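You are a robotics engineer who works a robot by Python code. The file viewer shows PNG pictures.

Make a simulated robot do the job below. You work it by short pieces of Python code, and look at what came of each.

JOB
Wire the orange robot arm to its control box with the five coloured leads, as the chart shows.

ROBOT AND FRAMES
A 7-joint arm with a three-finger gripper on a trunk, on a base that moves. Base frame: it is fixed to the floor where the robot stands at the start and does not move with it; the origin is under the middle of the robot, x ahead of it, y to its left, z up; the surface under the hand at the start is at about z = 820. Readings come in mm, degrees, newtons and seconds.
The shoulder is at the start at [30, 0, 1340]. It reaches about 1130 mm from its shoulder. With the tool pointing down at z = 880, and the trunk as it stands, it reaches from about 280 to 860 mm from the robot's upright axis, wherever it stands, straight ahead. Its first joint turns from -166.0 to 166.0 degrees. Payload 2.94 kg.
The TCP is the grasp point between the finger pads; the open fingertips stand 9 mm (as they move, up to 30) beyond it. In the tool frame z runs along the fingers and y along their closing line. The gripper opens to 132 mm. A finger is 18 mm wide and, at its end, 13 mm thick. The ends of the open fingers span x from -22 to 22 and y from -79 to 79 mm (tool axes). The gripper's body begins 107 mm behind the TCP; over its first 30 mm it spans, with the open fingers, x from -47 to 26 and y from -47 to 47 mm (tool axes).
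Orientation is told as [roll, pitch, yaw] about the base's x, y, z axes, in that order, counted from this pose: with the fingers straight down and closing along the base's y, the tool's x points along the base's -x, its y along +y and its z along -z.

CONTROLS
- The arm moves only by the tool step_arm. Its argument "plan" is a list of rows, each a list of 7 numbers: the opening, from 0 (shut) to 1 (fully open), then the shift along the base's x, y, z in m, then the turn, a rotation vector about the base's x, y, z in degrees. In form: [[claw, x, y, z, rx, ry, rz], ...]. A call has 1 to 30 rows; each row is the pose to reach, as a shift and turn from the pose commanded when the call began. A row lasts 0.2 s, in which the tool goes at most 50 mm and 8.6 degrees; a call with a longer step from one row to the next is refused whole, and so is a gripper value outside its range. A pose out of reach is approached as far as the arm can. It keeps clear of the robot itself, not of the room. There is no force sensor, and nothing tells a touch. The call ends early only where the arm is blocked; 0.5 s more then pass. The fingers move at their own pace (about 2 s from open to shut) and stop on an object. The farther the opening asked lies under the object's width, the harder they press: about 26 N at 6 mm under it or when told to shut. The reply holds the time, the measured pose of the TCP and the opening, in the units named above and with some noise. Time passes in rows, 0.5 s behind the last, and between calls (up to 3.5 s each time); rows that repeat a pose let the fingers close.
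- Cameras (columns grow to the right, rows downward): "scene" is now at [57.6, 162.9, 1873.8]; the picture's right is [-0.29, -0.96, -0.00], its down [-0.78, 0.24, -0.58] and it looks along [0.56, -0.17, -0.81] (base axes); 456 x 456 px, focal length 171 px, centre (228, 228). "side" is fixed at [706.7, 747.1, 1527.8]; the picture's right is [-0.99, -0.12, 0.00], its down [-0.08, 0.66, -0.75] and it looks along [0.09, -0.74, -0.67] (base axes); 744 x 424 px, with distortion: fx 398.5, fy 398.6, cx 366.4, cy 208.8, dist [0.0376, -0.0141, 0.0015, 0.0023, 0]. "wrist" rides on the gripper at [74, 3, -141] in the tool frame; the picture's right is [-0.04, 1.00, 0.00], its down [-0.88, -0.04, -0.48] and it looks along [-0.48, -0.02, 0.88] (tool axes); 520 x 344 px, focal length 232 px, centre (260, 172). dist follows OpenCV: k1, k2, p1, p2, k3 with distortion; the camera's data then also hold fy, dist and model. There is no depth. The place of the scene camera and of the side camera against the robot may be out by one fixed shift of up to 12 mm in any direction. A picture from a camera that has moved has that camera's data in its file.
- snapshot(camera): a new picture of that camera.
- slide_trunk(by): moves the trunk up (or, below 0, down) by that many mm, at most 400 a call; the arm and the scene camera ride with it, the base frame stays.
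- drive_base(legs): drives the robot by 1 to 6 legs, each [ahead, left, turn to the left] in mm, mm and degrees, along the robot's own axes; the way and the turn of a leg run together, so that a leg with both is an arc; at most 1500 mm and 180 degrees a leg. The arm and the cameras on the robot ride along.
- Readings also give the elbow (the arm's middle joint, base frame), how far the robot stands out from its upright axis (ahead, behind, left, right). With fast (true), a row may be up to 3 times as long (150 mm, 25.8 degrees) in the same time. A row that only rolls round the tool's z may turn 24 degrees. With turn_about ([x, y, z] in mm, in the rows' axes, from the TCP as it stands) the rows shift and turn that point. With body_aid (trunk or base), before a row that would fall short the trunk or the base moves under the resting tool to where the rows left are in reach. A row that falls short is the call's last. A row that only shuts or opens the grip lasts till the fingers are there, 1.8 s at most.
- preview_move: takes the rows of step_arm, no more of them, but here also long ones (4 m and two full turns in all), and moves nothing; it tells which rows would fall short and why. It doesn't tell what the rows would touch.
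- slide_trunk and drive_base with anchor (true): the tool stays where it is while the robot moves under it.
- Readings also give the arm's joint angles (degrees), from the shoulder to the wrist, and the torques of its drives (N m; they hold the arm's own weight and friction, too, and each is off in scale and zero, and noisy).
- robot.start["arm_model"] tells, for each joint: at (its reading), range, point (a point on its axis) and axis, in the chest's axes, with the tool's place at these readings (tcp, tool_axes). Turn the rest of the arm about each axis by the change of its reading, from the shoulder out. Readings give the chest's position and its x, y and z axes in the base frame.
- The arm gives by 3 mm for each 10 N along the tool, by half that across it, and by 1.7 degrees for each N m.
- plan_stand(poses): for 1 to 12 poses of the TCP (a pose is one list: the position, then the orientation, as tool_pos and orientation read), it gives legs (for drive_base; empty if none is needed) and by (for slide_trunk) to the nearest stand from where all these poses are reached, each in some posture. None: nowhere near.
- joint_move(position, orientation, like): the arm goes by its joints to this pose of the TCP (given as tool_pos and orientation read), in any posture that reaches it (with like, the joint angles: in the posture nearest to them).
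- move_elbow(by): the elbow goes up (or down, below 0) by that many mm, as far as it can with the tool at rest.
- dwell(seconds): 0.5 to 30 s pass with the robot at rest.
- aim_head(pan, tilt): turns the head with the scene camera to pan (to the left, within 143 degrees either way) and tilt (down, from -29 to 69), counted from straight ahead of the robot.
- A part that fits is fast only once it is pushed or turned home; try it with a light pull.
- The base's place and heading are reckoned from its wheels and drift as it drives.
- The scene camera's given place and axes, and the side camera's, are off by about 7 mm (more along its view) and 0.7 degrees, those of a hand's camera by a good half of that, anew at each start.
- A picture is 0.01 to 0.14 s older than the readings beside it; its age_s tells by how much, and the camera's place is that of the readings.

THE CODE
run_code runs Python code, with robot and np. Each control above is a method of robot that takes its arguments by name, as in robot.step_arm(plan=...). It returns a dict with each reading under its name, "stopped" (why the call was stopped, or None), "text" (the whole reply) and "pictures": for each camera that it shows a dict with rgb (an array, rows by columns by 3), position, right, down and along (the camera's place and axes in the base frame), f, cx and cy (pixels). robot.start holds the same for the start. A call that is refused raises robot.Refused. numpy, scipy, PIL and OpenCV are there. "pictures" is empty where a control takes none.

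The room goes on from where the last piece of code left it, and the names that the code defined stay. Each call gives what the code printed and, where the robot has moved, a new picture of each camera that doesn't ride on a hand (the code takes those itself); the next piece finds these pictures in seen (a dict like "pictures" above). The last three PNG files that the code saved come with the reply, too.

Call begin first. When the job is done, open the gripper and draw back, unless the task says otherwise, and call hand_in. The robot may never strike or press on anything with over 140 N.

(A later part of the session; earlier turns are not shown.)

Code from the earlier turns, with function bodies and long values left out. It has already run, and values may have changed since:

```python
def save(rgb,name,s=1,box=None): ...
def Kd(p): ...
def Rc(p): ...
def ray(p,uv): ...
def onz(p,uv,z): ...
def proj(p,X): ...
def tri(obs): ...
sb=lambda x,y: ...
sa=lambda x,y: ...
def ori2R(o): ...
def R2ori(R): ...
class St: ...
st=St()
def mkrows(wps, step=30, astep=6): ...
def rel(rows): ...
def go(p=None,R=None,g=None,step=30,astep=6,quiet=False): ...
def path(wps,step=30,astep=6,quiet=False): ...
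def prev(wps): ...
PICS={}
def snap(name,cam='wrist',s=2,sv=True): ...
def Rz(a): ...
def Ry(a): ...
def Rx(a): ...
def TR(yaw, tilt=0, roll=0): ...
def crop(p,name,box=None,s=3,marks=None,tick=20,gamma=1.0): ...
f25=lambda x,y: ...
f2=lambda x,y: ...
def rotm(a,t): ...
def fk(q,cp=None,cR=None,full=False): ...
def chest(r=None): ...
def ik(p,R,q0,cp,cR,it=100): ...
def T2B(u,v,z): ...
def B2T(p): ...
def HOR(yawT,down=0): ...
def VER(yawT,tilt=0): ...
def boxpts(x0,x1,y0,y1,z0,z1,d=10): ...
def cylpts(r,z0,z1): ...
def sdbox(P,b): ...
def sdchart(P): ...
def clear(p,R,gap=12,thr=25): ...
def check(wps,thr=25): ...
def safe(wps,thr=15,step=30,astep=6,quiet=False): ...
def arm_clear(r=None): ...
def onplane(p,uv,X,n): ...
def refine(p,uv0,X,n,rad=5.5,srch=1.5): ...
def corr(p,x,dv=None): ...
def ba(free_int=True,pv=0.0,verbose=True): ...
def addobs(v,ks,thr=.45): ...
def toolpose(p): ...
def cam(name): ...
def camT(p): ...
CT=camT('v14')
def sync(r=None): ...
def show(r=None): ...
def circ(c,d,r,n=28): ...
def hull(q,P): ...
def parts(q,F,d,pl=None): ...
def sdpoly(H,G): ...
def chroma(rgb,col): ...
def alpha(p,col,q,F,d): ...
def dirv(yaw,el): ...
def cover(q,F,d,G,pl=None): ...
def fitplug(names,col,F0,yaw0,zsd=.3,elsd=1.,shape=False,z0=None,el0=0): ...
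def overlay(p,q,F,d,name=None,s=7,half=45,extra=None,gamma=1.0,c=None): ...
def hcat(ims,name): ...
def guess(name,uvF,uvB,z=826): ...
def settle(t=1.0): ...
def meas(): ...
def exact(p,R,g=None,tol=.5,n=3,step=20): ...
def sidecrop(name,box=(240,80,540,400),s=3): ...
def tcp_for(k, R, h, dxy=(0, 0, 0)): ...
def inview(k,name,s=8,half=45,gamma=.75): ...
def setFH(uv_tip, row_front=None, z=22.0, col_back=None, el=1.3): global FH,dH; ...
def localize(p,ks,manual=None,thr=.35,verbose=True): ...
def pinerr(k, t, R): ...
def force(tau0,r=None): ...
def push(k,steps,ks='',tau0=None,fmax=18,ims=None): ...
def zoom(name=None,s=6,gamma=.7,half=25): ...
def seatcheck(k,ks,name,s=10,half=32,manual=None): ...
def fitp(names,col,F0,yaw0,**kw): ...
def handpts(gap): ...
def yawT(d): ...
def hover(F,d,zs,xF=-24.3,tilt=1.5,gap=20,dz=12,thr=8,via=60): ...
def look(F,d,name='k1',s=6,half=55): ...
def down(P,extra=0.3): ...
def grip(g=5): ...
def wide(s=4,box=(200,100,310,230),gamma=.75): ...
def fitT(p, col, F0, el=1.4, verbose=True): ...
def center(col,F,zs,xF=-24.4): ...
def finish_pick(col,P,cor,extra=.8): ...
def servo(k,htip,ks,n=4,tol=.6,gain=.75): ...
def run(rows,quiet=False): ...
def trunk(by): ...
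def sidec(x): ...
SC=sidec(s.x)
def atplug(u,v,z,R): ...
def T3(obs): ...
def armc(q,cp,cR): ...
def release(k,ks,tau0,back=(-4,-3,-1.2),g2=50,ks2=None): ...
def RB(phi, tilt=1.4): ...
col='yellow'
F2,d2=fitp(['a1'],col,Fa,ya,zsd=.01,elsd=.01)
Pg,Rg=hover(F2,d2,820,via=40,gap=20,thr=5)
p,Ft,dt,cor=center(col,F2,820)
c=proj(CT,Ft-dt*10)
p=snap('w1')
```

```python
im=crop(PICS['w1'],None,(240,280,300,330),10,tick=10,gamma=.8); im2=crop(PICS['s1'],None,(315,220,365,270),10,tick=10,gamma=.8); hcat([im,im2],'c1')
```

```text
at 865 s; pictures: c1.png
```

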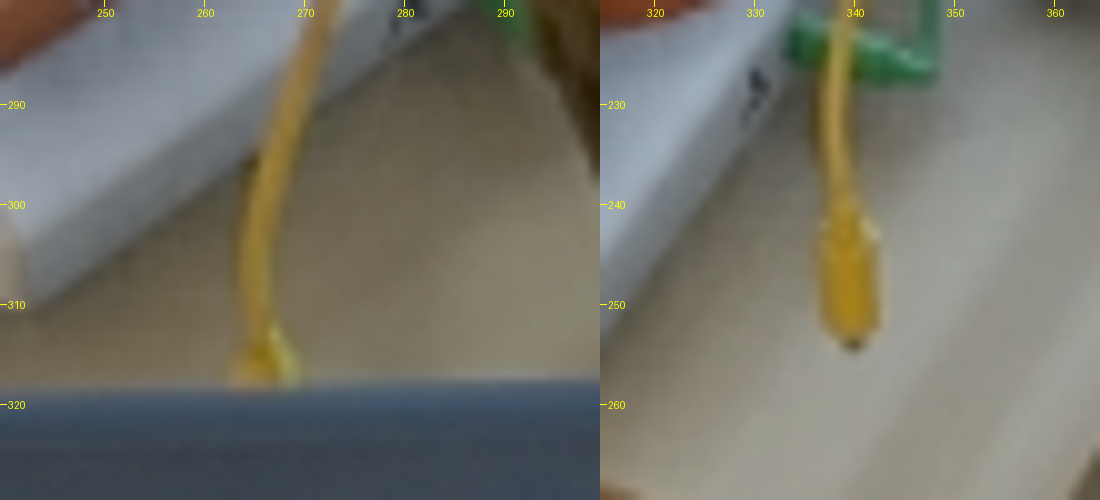

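```python
X,r=tri([(cam('w1'),(265.9,315.6)),(SC,(339.2,243.3))]);print(B2T(X),r,'rel',B2T(X-st.p))
```

```text
[748.06 429.31 922.83] [0.83 0.83] rel [  58.06  -40.69 -312.17]
at 865 s; pictures: none, as the robot has not moved
```

```python
safe([(T2B(698,476,1200),HOR(-35,1.5),None)],quiet=True,step=6);settle(2)
safe([(T2B(698,474,1186),HOR(-35,1.5),None),(T2B(697,445,1165),HOR(-33,1.5),None),(T2B(698,400,1135),HOR(-30,1.5),None)],quiet=True,step=8);settle(1)
sidecrop('s0',(240,80,480,300),4)
safe([(T2B(700,320,1065),HOR(-24,1.5),None)],quiet=True,step=10);settle(1);show()
sidecrop('s1',(240,80,480,300),4);p=snap('w1')
```

```text
t 877.1 T [ 701.44  320.11 1065.14] errT [1.44 0.11 0.14] rot [-0.12  0.29 -0.35] gap 12.1 q [ -21   29   37  108 -117   86   -4]
at 879 s; pictures: scene, side, s0.png, s1.png, w1.png
```

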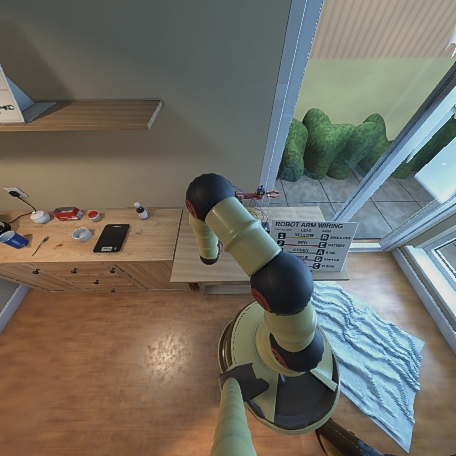

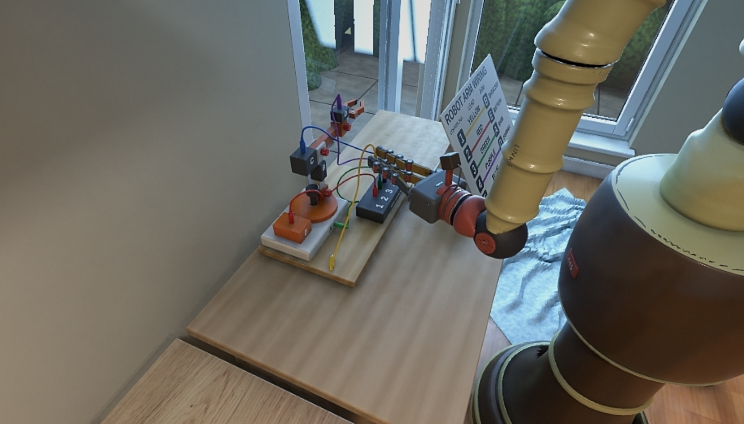

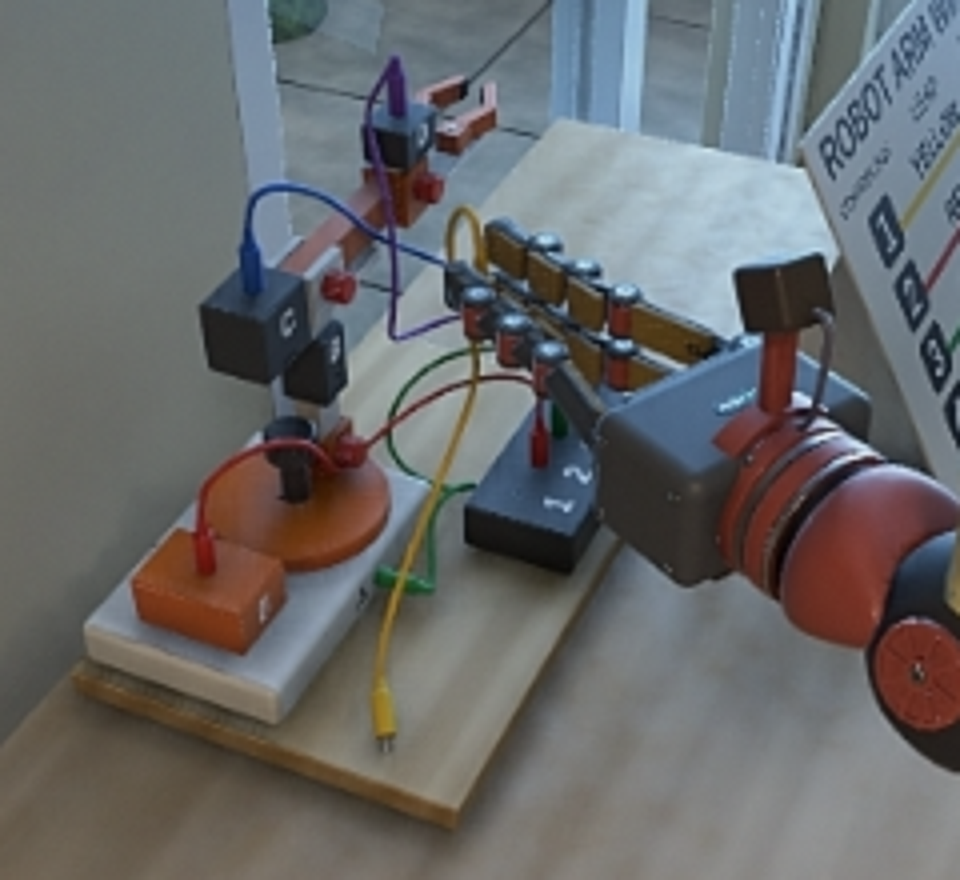

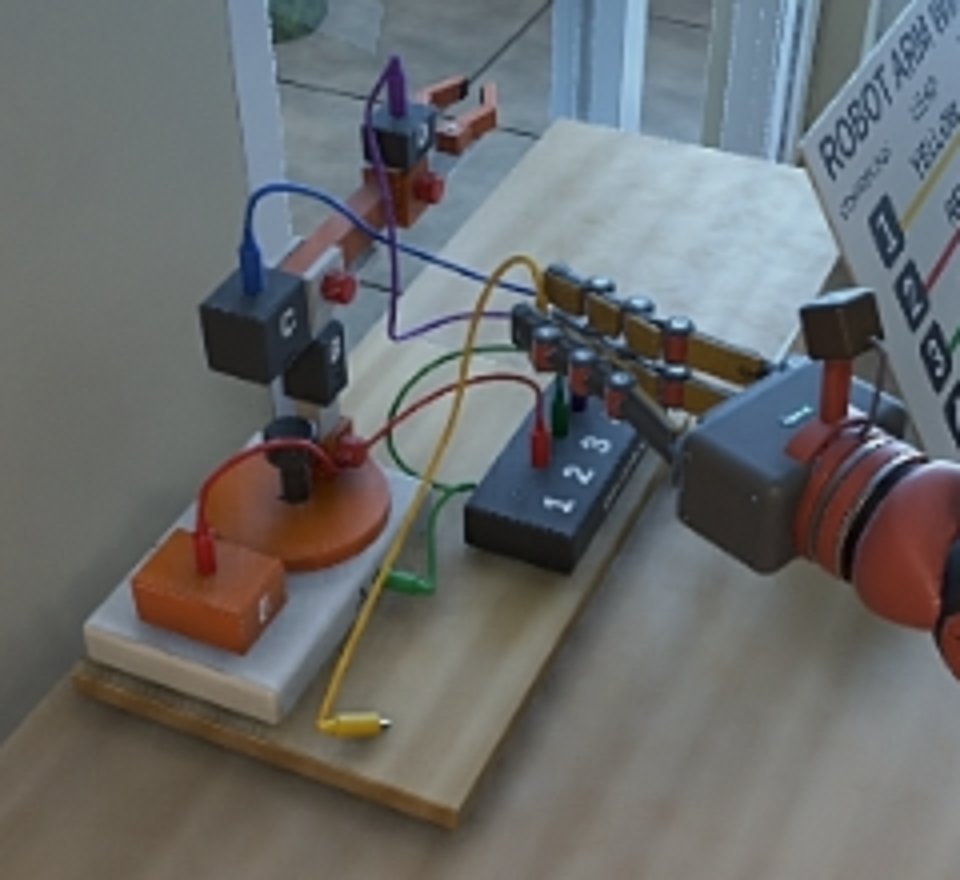

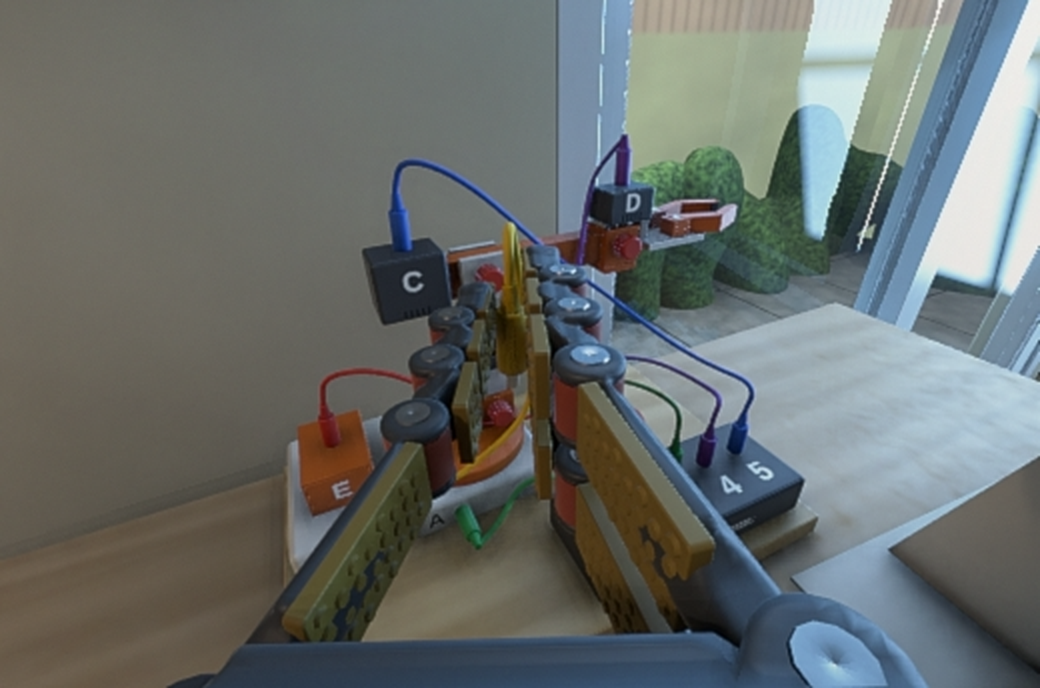

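```python
safe([(T2B(690,400,1150),HOR(-28,1.5),None),(T2B(690,460,1240),HOR(-28,1.5),None)],quiet=True,step=12);settle(.5)
safe([(T2B(712,580,1225),HOR(-28,1.5),None)],quiet=True,step=10);settle(3);show()
sidecrop('s1',(200,100,480,400),3);p=snap('w1')
```

```text
t 894.9 T [ 713.42  580.94 1225.91] errT [1.42 0.94 0.91] rot [-0.19  0.27 -0.03] gap 11.7 q [-40  34  20  87 -93  86 -40]
at 895 s; pictures: scene, side, s1.png, w1.png
```

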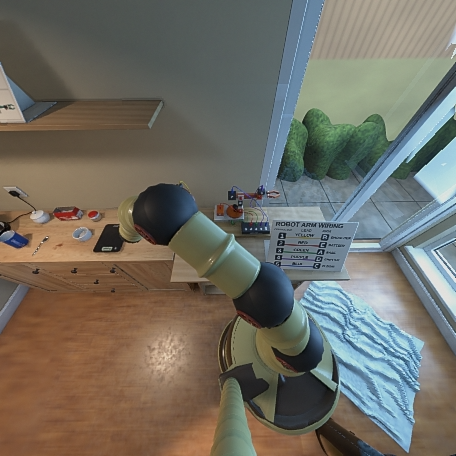

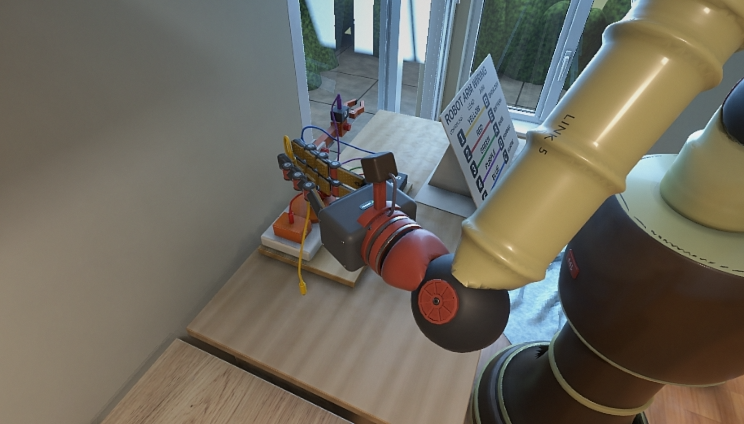

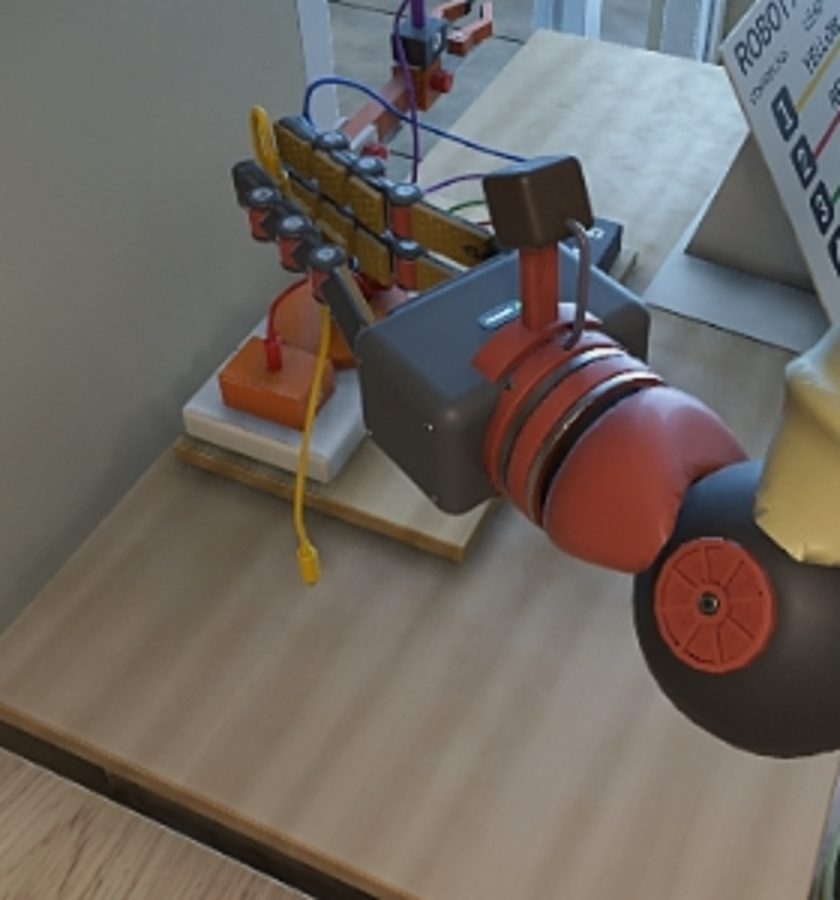

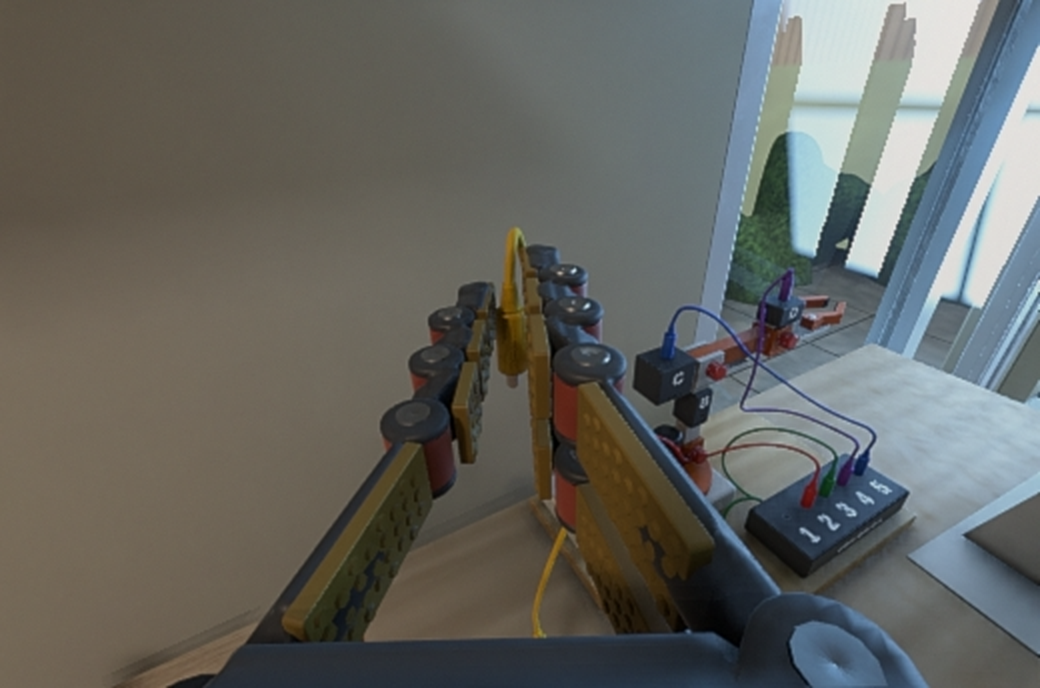

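```python
R=HOR(-28,1.5)
safe([(T2B(712,580,1180),R,None)],quiet=True,step=6);settle(1.5)
safe([(T2B(712,574,1166),R,None),(T2B(716,510,1128),R,None),(T2B(720,417,1090),R,None)],quiet=True,step=8);settle(.5)
sidecrop('s0',(220,100,480,360),4)
safe([(T2B(722,347,1045),R,None),(T2B(727,300,998),R,None)],quiet=True,step=8);settle(1);show()
sidecrop('s1',(220,100,480,360),4);p=snap('w1')
```

```text
t 910.2 T [726.98 300.29 999.7 ] errT [-0.02  0.29  1.7 ] rot [-0.18  0.4  -0.05] gap 11.7 q [ -18   40   39   98 -117   87   -3]
at 910 s; pictures: scene, side, s0.png, s1.png, w1.png
```

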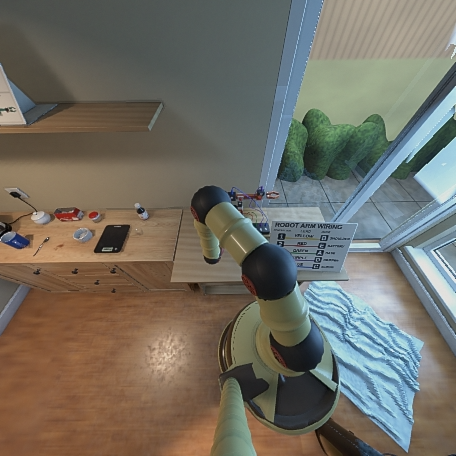

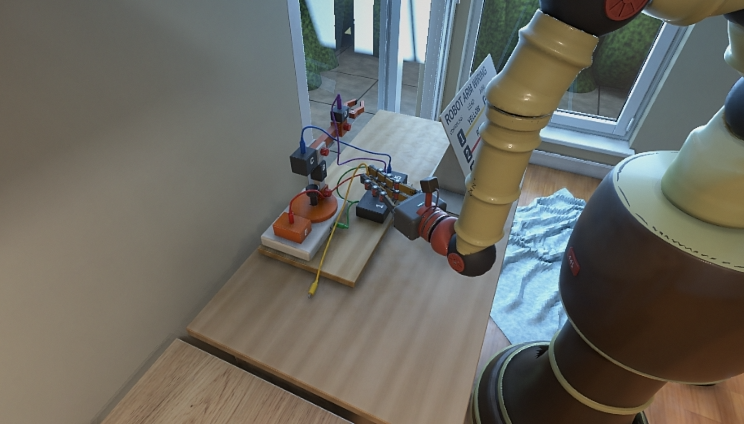

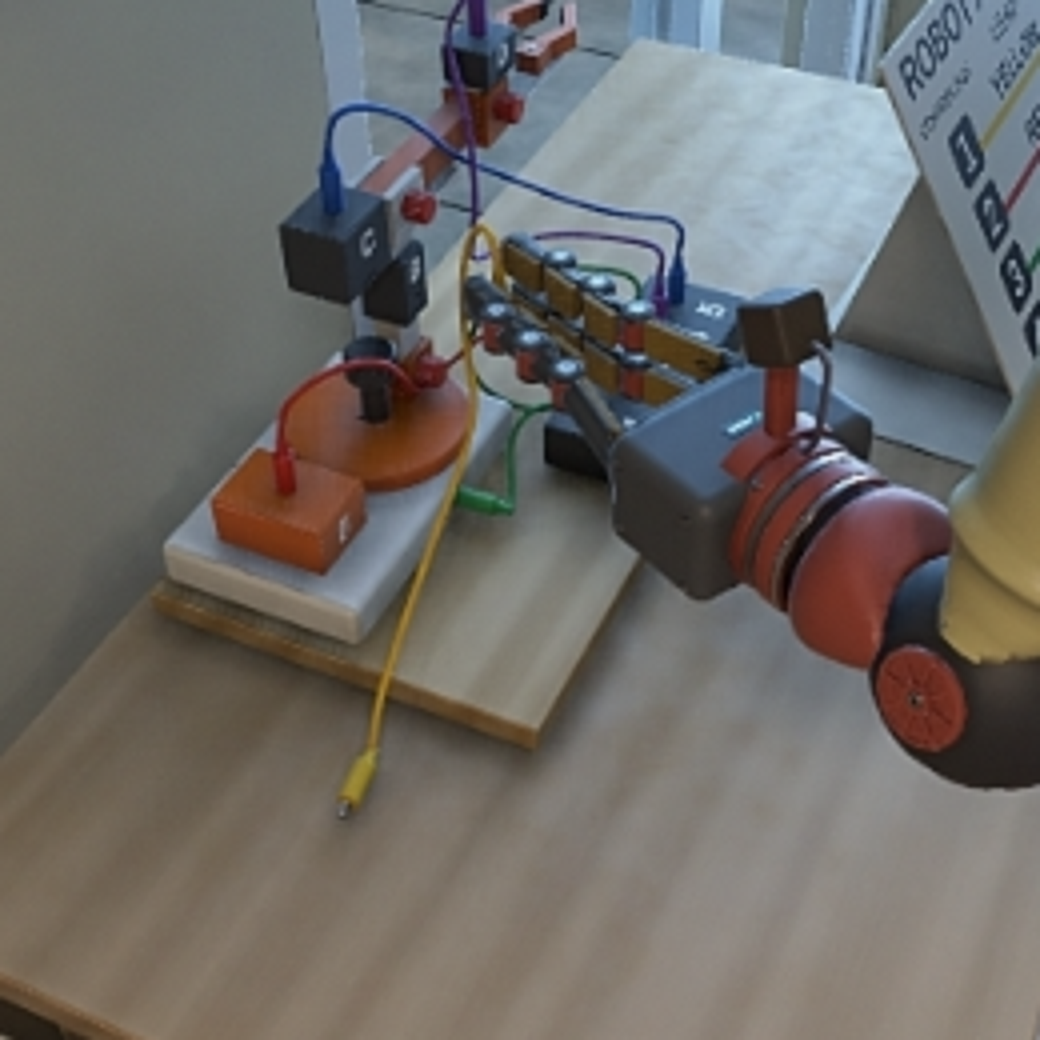

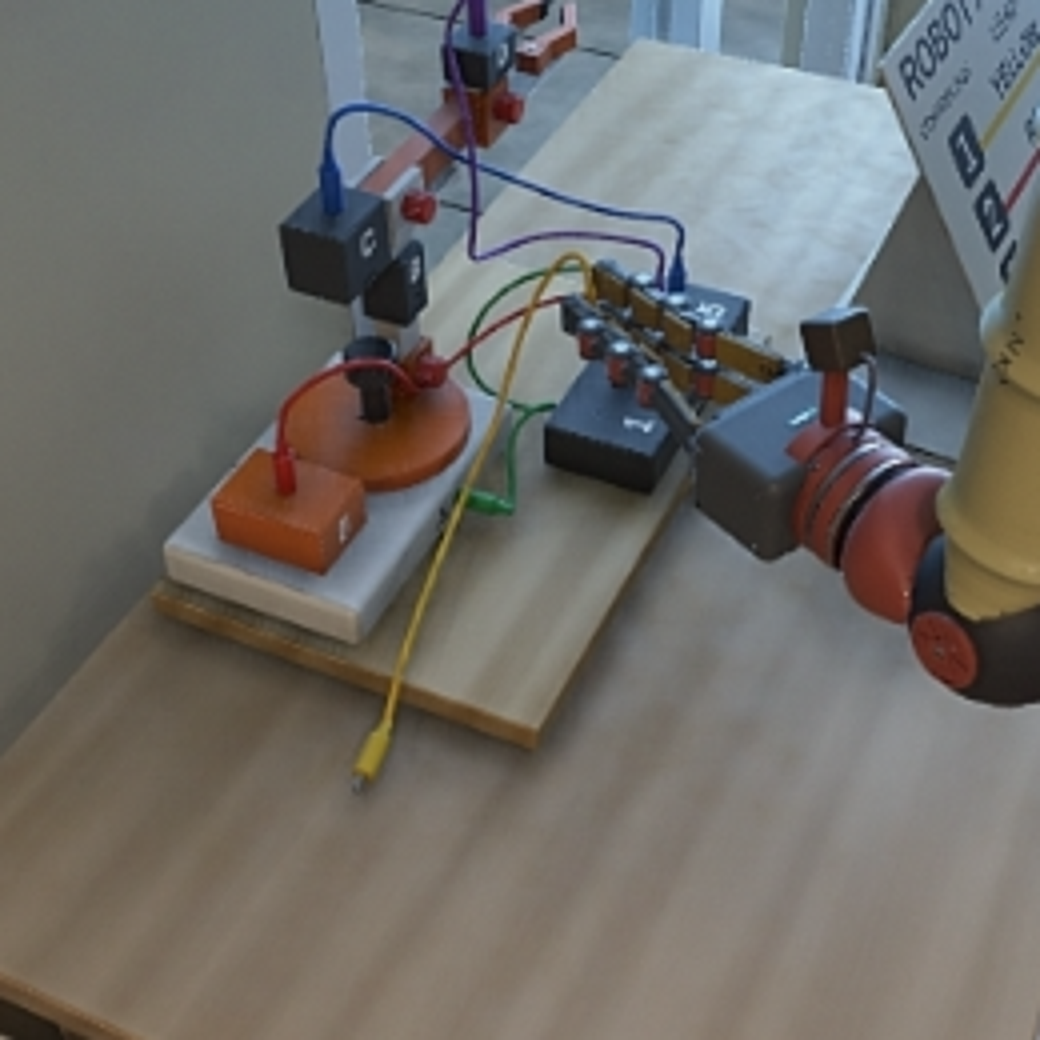

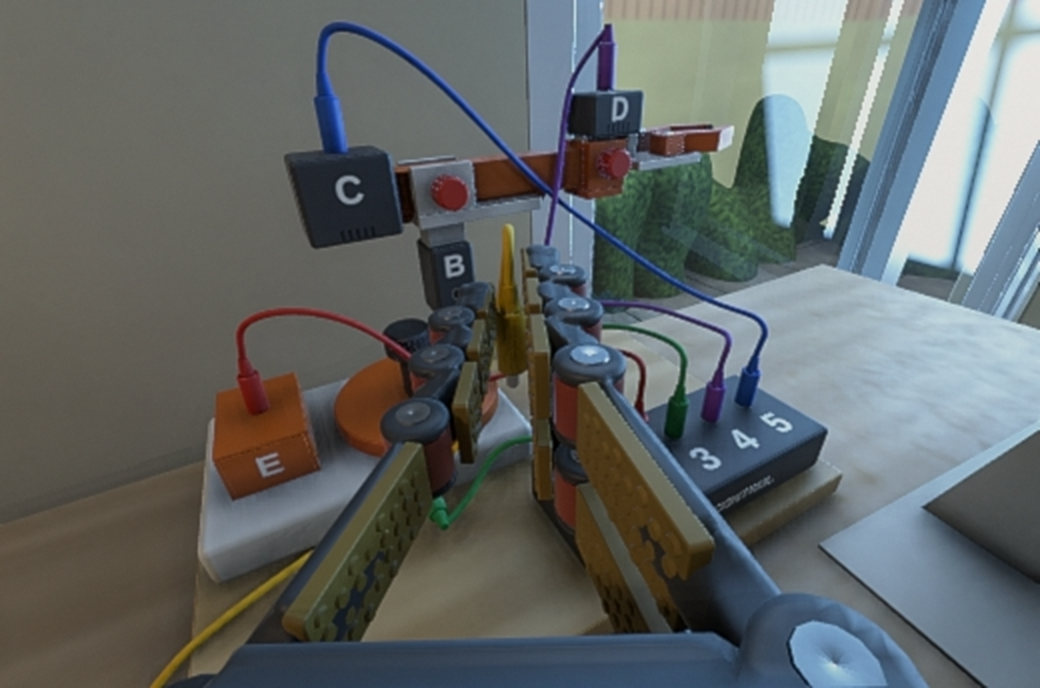

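```python
print(B2T(onz(SC,(220+365/4,100+775/4),825.8)),B2T(onz(SC,(220+381/4,100+735/4),825.8)))
setFH((256.2,193.0),186.3,22.,254.2)
Ri=HOR(-28,1.5);k='1'
P=tcp_for(k,Ri,24)
print(B2T(P),clear(P,Ri,12,20),clear(tcp_for(k,Ri,0),Ri,12,20))
safe([(atplug(757,258,935,Ri),Ri,None),(P,Ri,None)],quiet=True,step=8,thr=8);settle(1.2);show()
sidecrop('s1',(220,100,480,360),4);p=inview(k,'i1');save(p['rgb'],'w1.png',2)
```

```text
[780.31 503.94 825.8 ] [785.73 477.68 825.8 ]
FH [-24.65   0.23  22.  ] dH [-99.96  -1.67   2.27] res [ 0.    0.33 -0.31 -0.  ]
[745.59 245.57 921.58] {} {'fing-box': np.float64(2.5)}
t 914.6 T [746.32 245.56 923.07] errT [ 0.74 -0.01  1.49] rot [0.09 0.37 0.05] gap 11.7 q [ -10   49   41   91 -125   89    2]
socket in tool [-50.     0.5   22.33] minus plug front [-25.35   0.26   0.33] px [257.79 207.87]
at 915 s; pictures: scene, side, s1.png, i1.png, w1.png
```

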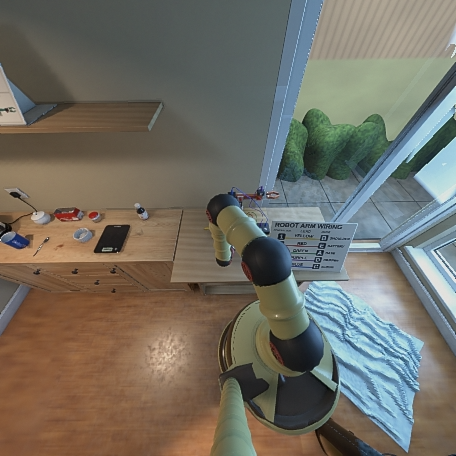

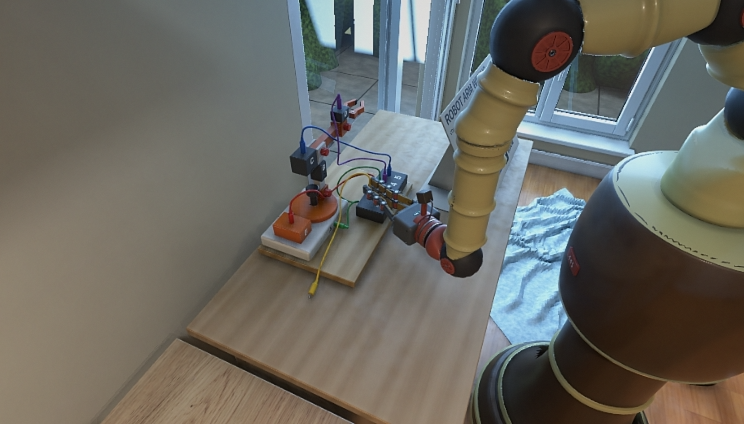

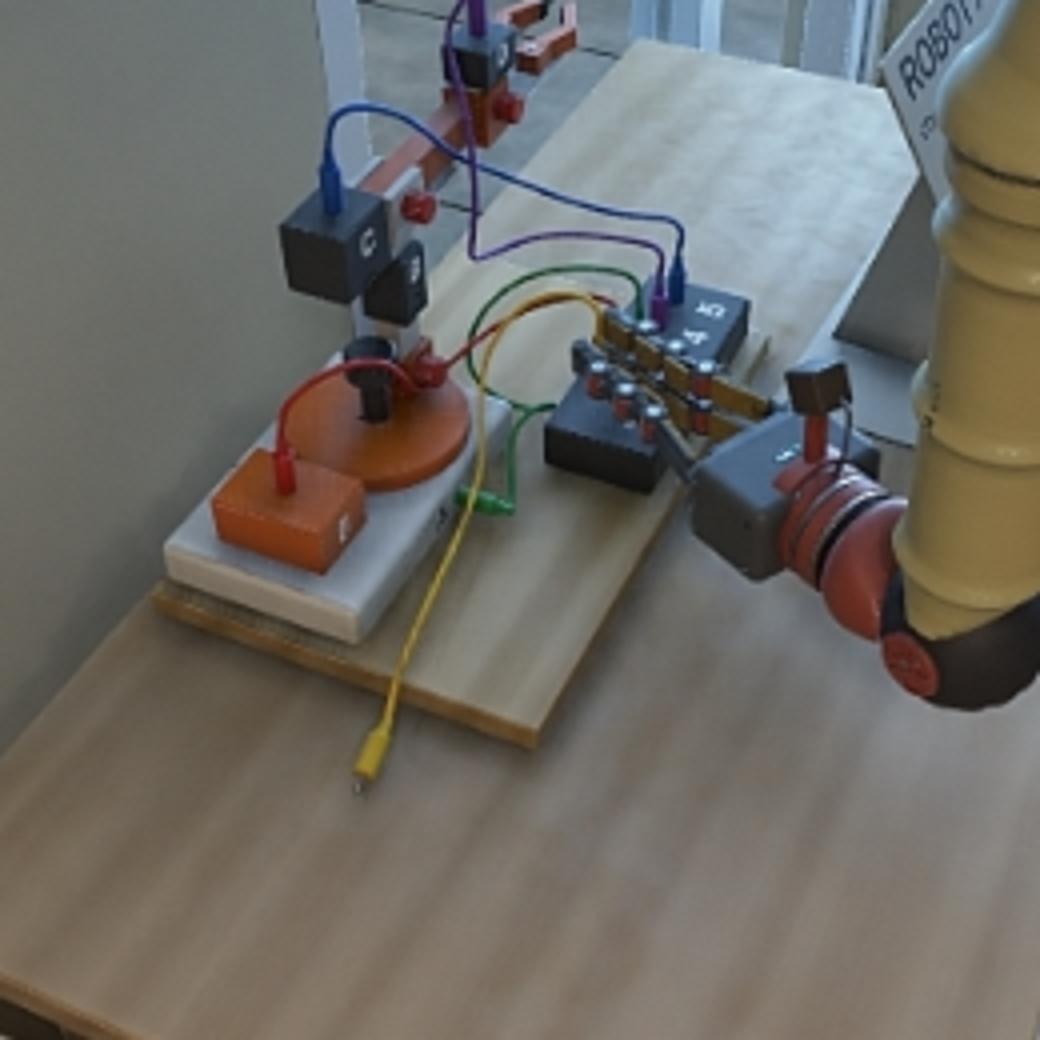

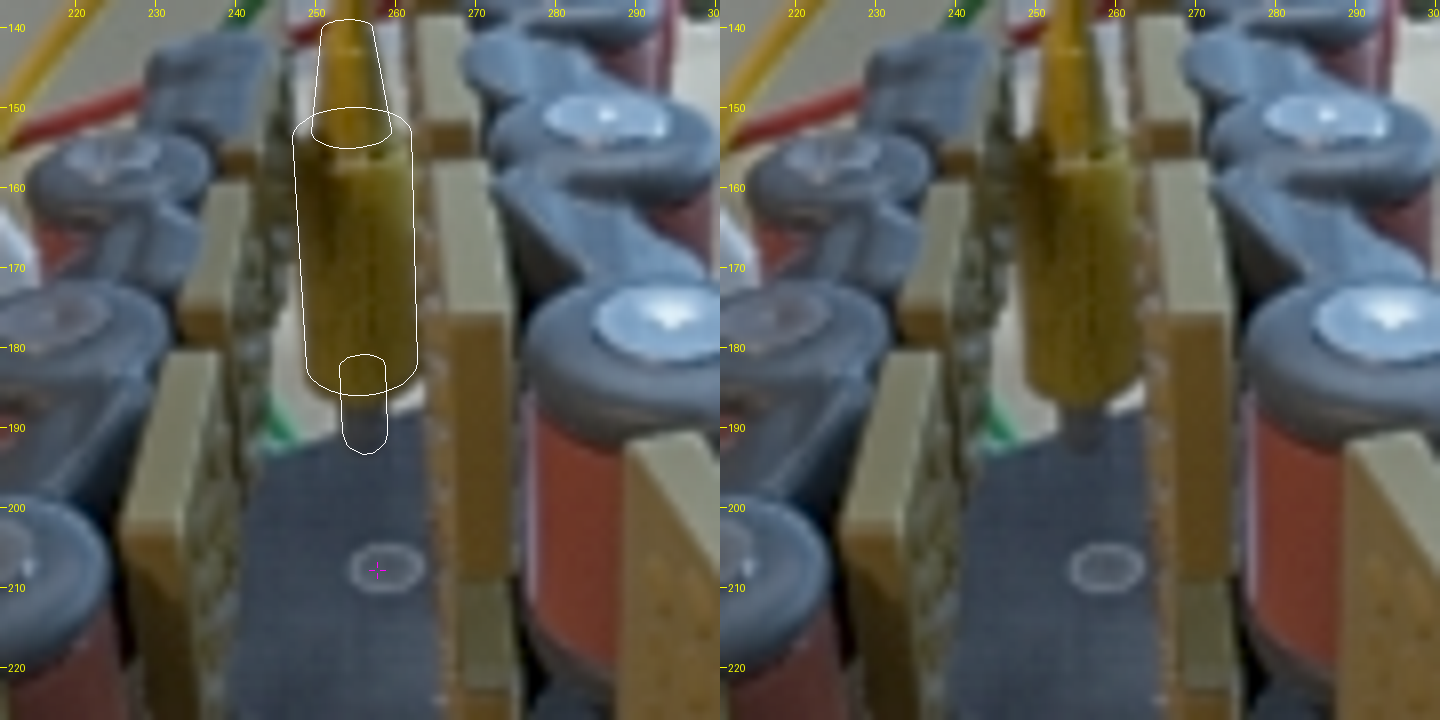

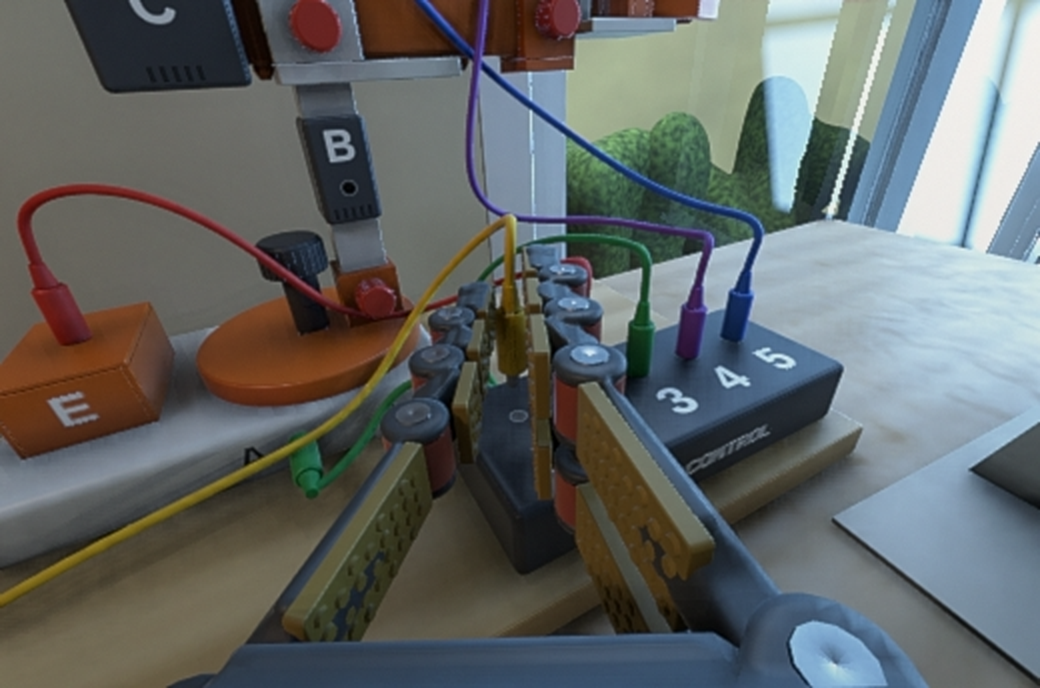

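```python
setFH((255.8,193.3),186.7,22.,254.3)
ks='1B'
e,h=servo(k,5,ks,n=4,tol=.7)
ims=[];tau0=push(k,[3,2,2,2],ks=ks,fmax=6,ims=ims);hcat(ims,'p1')
```

```text
FH [-24.97  -0.03  22.  ] dH [-99.94  -2.67   2.27] res [ 0.    0.37 -0.35 -0.  ]
loc {'1': [258.9, 207.5], 'B': [174.1, 93.5]} dT [ 0.25  0.74 -0.21] res 0.1
  lateral T [0.99 1.35 0.  ] tool [ 0.01 -1.65  0.24] h 14.8
loc {'1': [257.4, 197.4], 'B': [170.9, 82.0]} dT [-0.26  2.2  -0.32] res 0.06
  lateral T [0.53 0.84 0.  ] tool [ 0.   -0.99  0.07] h 4.27
loc {'B': [170.1, 83.0]} dT [0.03 0.85 0.23] res 0.06
  lateral T [0.21 0.05 0.  ] tool [ 0.01 -0.14  0.16] h 5.18
cmd h 1.6 meas h 1.9 lat tool [-0.01  0.66 -0.17] F(T) [-1.03  0.24  0.23] rot [ 0.   -0.39 -0.06] gap 11.7
cmd h -0.4 meas h 0.3 lat tool [-0.    0.19 -0.03] F(T) [-0.47 -0.6  -0.52] rot [ 0.08 -0.34  0.05] gap 12.0
cmd h -2.4 meas h -1.1 lat tool [-0.02  0.42 -0.5 ] F(T) [ 1.   -1.57 -2.45] rot [ 0.05 -0.47  0.05] gap 11.5
cmd h -4.4 meas h -2.5 lat tool [0.01 0.31 0.14] F(T) [-0.27 -1.84 -4.47] rot [ 0.17 -0.24  0.2 ] gap 11.5
at 922 s; pictures: scene, side, p1.png
```

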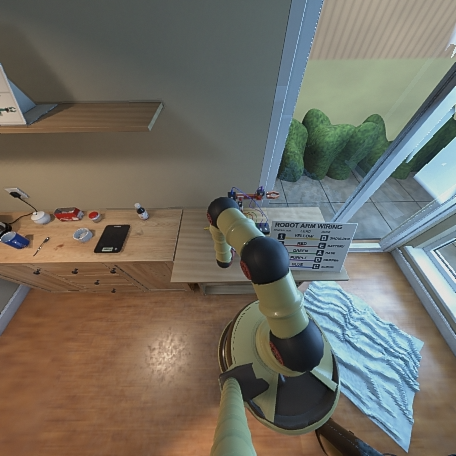

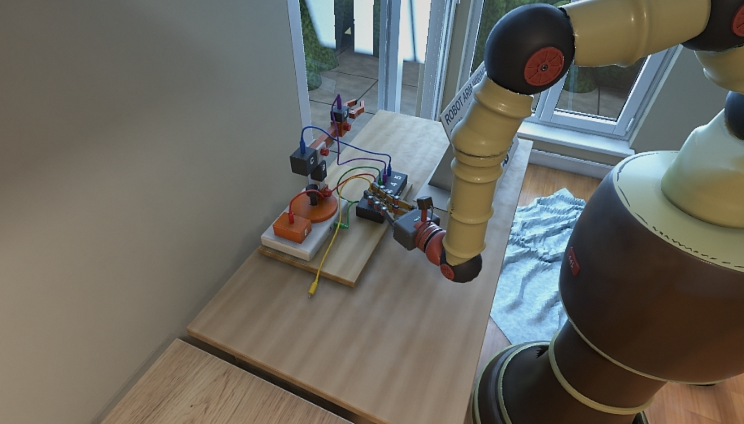

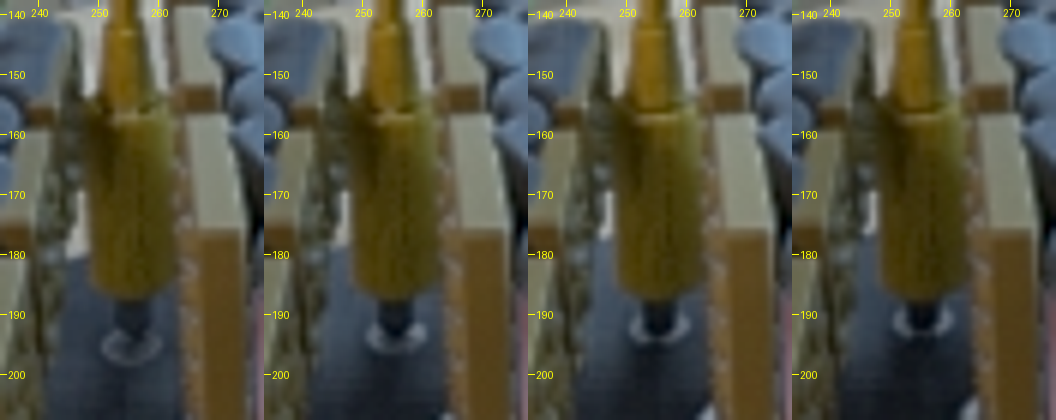

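```python
ims=[];push(k,[2.5,2.5,2.5,2,2,2,2],ks=ks,tau0=tau0,fmax=17,ims=ims);hcat(ims[-5:],'p1')
```

```text
cmd h -6.9 meas h -4.0 lat tool [0.   0.4  0.12] F(T) [ 0.6  -2.04 -7.47] rot [0.16 0.   0.19] gap 11.5
cmd h -9.4 meas h -4.6 lat tool [0.02 0.75 0.7 ] F(T) [ -0.1   -0.55 -10.76] rot [0.12 0.14 0.03] gap 11.5
cmd h -11.9 meas h -7.9 lat tool [ 0.05 -0.72  2.44] F(T) [ 1.56 -0.29 -9.75] rot [-0.11  0.26 -0.12] gap 11.5
cmd h -13.9 meas h -8.8 lat tool [-0.01  0.53 -0.23] F(T) [  1.52  -1.09 -10.53] rot [ 0.02  0.29 -0.11] gap 11.5
cmd h -15.9 meas h -9.1 lat tool [0.01 0.13 0.84] F(T) [  0.82  -1.02 -15.85] rot [0.07 0.74 0.01] gap 11.5
cmd h -17.9 meas h -9.3 lat tool [ 0.01 -0.42  1.44] F(T) [  3.99  -1.11 -23.19] rot [-0.13  1.1  -0.05] gap 11.5
at 929 s; pictures: scene, side, p1.png
```

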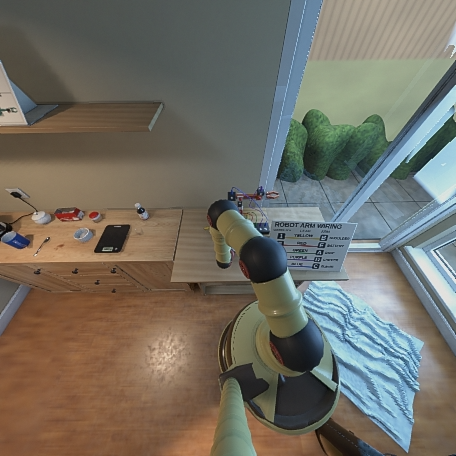

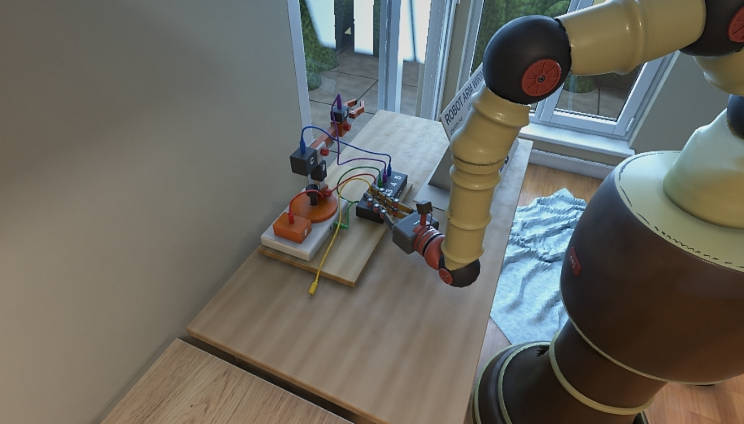

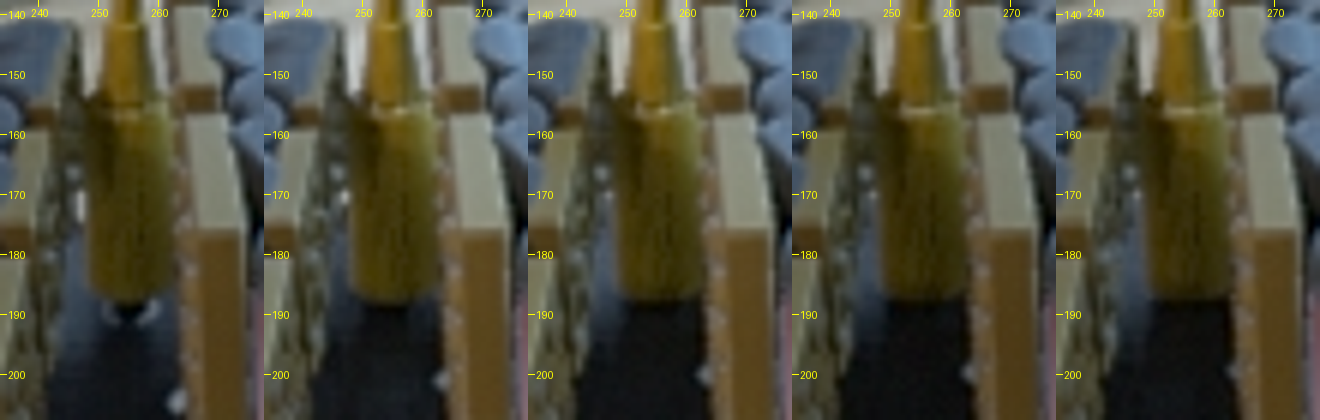

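```python
release(k,ks,tau0,back=(-4,-3,-1.5,-1),ks2='B',g2=40)
```

```text
cmd h -13.9 meas h -9.1 lat tool [ 0.02 -0.36  1.29] F(T) [  0.27  -0.55 -10.85] rot [ 0.03  0.42 -0.09] gap 11.5
cmd h -10.9 meas h -9.0 lat tool [0.02 0.13 0.66] F(T) [-2.81 -0.73 -2.45] rot [ 0.15  0.05 -0.15] gap 11.5
cmd h -9.4 meas h -8.8 lat tool [ 0.02 -0.05  0.55] F(T) [-2.33 -2.38  0.07] rot [ 0.21 -0.31 -0.05] gap 11.5
cmd h -8.4 meas h -8.8 lat tool [ 0.02 -0.04  0.56] F(T) [-2.42 -2.68 -0.23] rot [ 0.22 -0.31 -0.05] gap 11.5
loc {'B': [182.1, 72.4]} dT [0.13 0.57 0.99] res 0.06
at 939 s; pictures: scene, side, i1.png, i1f.png
```

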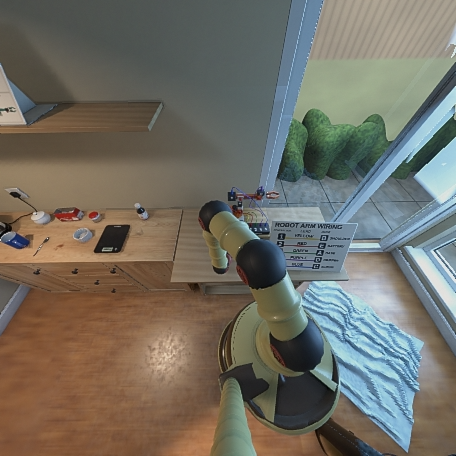

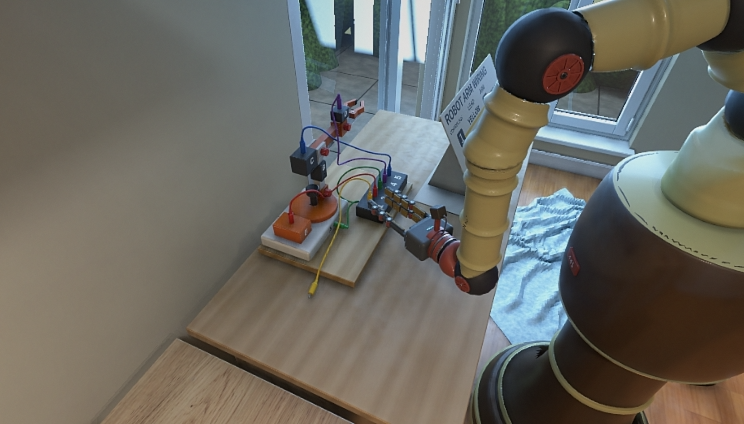

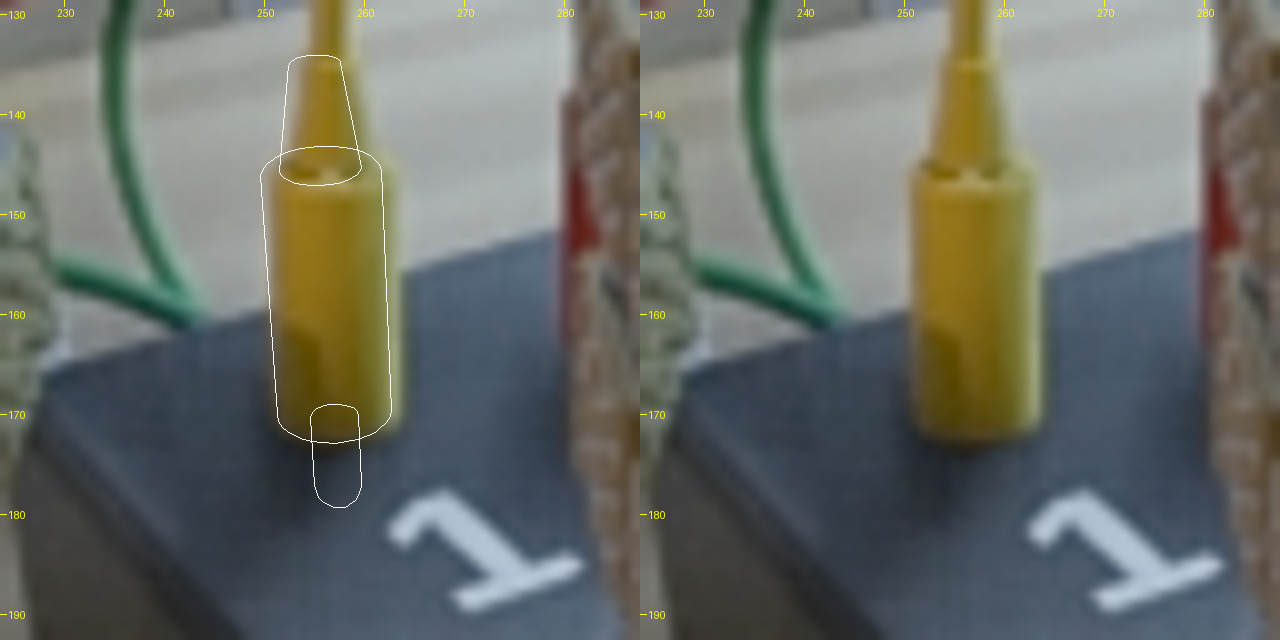

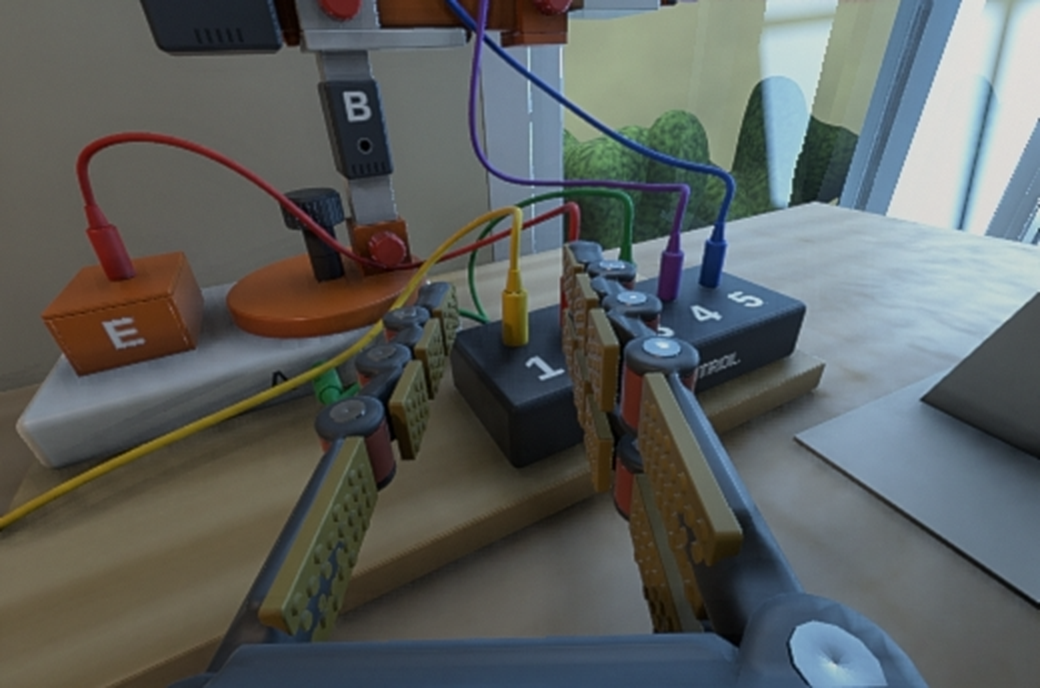

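```python
safe([(st.p-st.R[:,2]*25+[0,0,25],None,None),(T2B(690,330,1000),HOR(-30,10),None),(T2B(710,470,1040),HOR(-45,45),None)],quiet=True,thr=8,step=20);show()
safe([(T2B(750,490,1000),VER(135),None),(T2B(783,490,925),VER(101),40/132)],quiet=True,step=20);settle(1.5);show()
p=snap('a1',s=2.5)
```

```text
t 943.2 T [ 710.59  471.41 1040.46] errT [0.59 1.41 0.46] rot [-0.03  0.14  0.14] gap 39.8 q [-27  34  18  90 -59  55 -48]
t 948.1 T [782.68 489.44 925.84] errT [-0.32 -0.56  0.84] rot [0.01 0.09 0.01] gap 39.8 q [ -9  51  10  73   0  46 -75]
at 948 s; pictures: scene, side, a1.png
```

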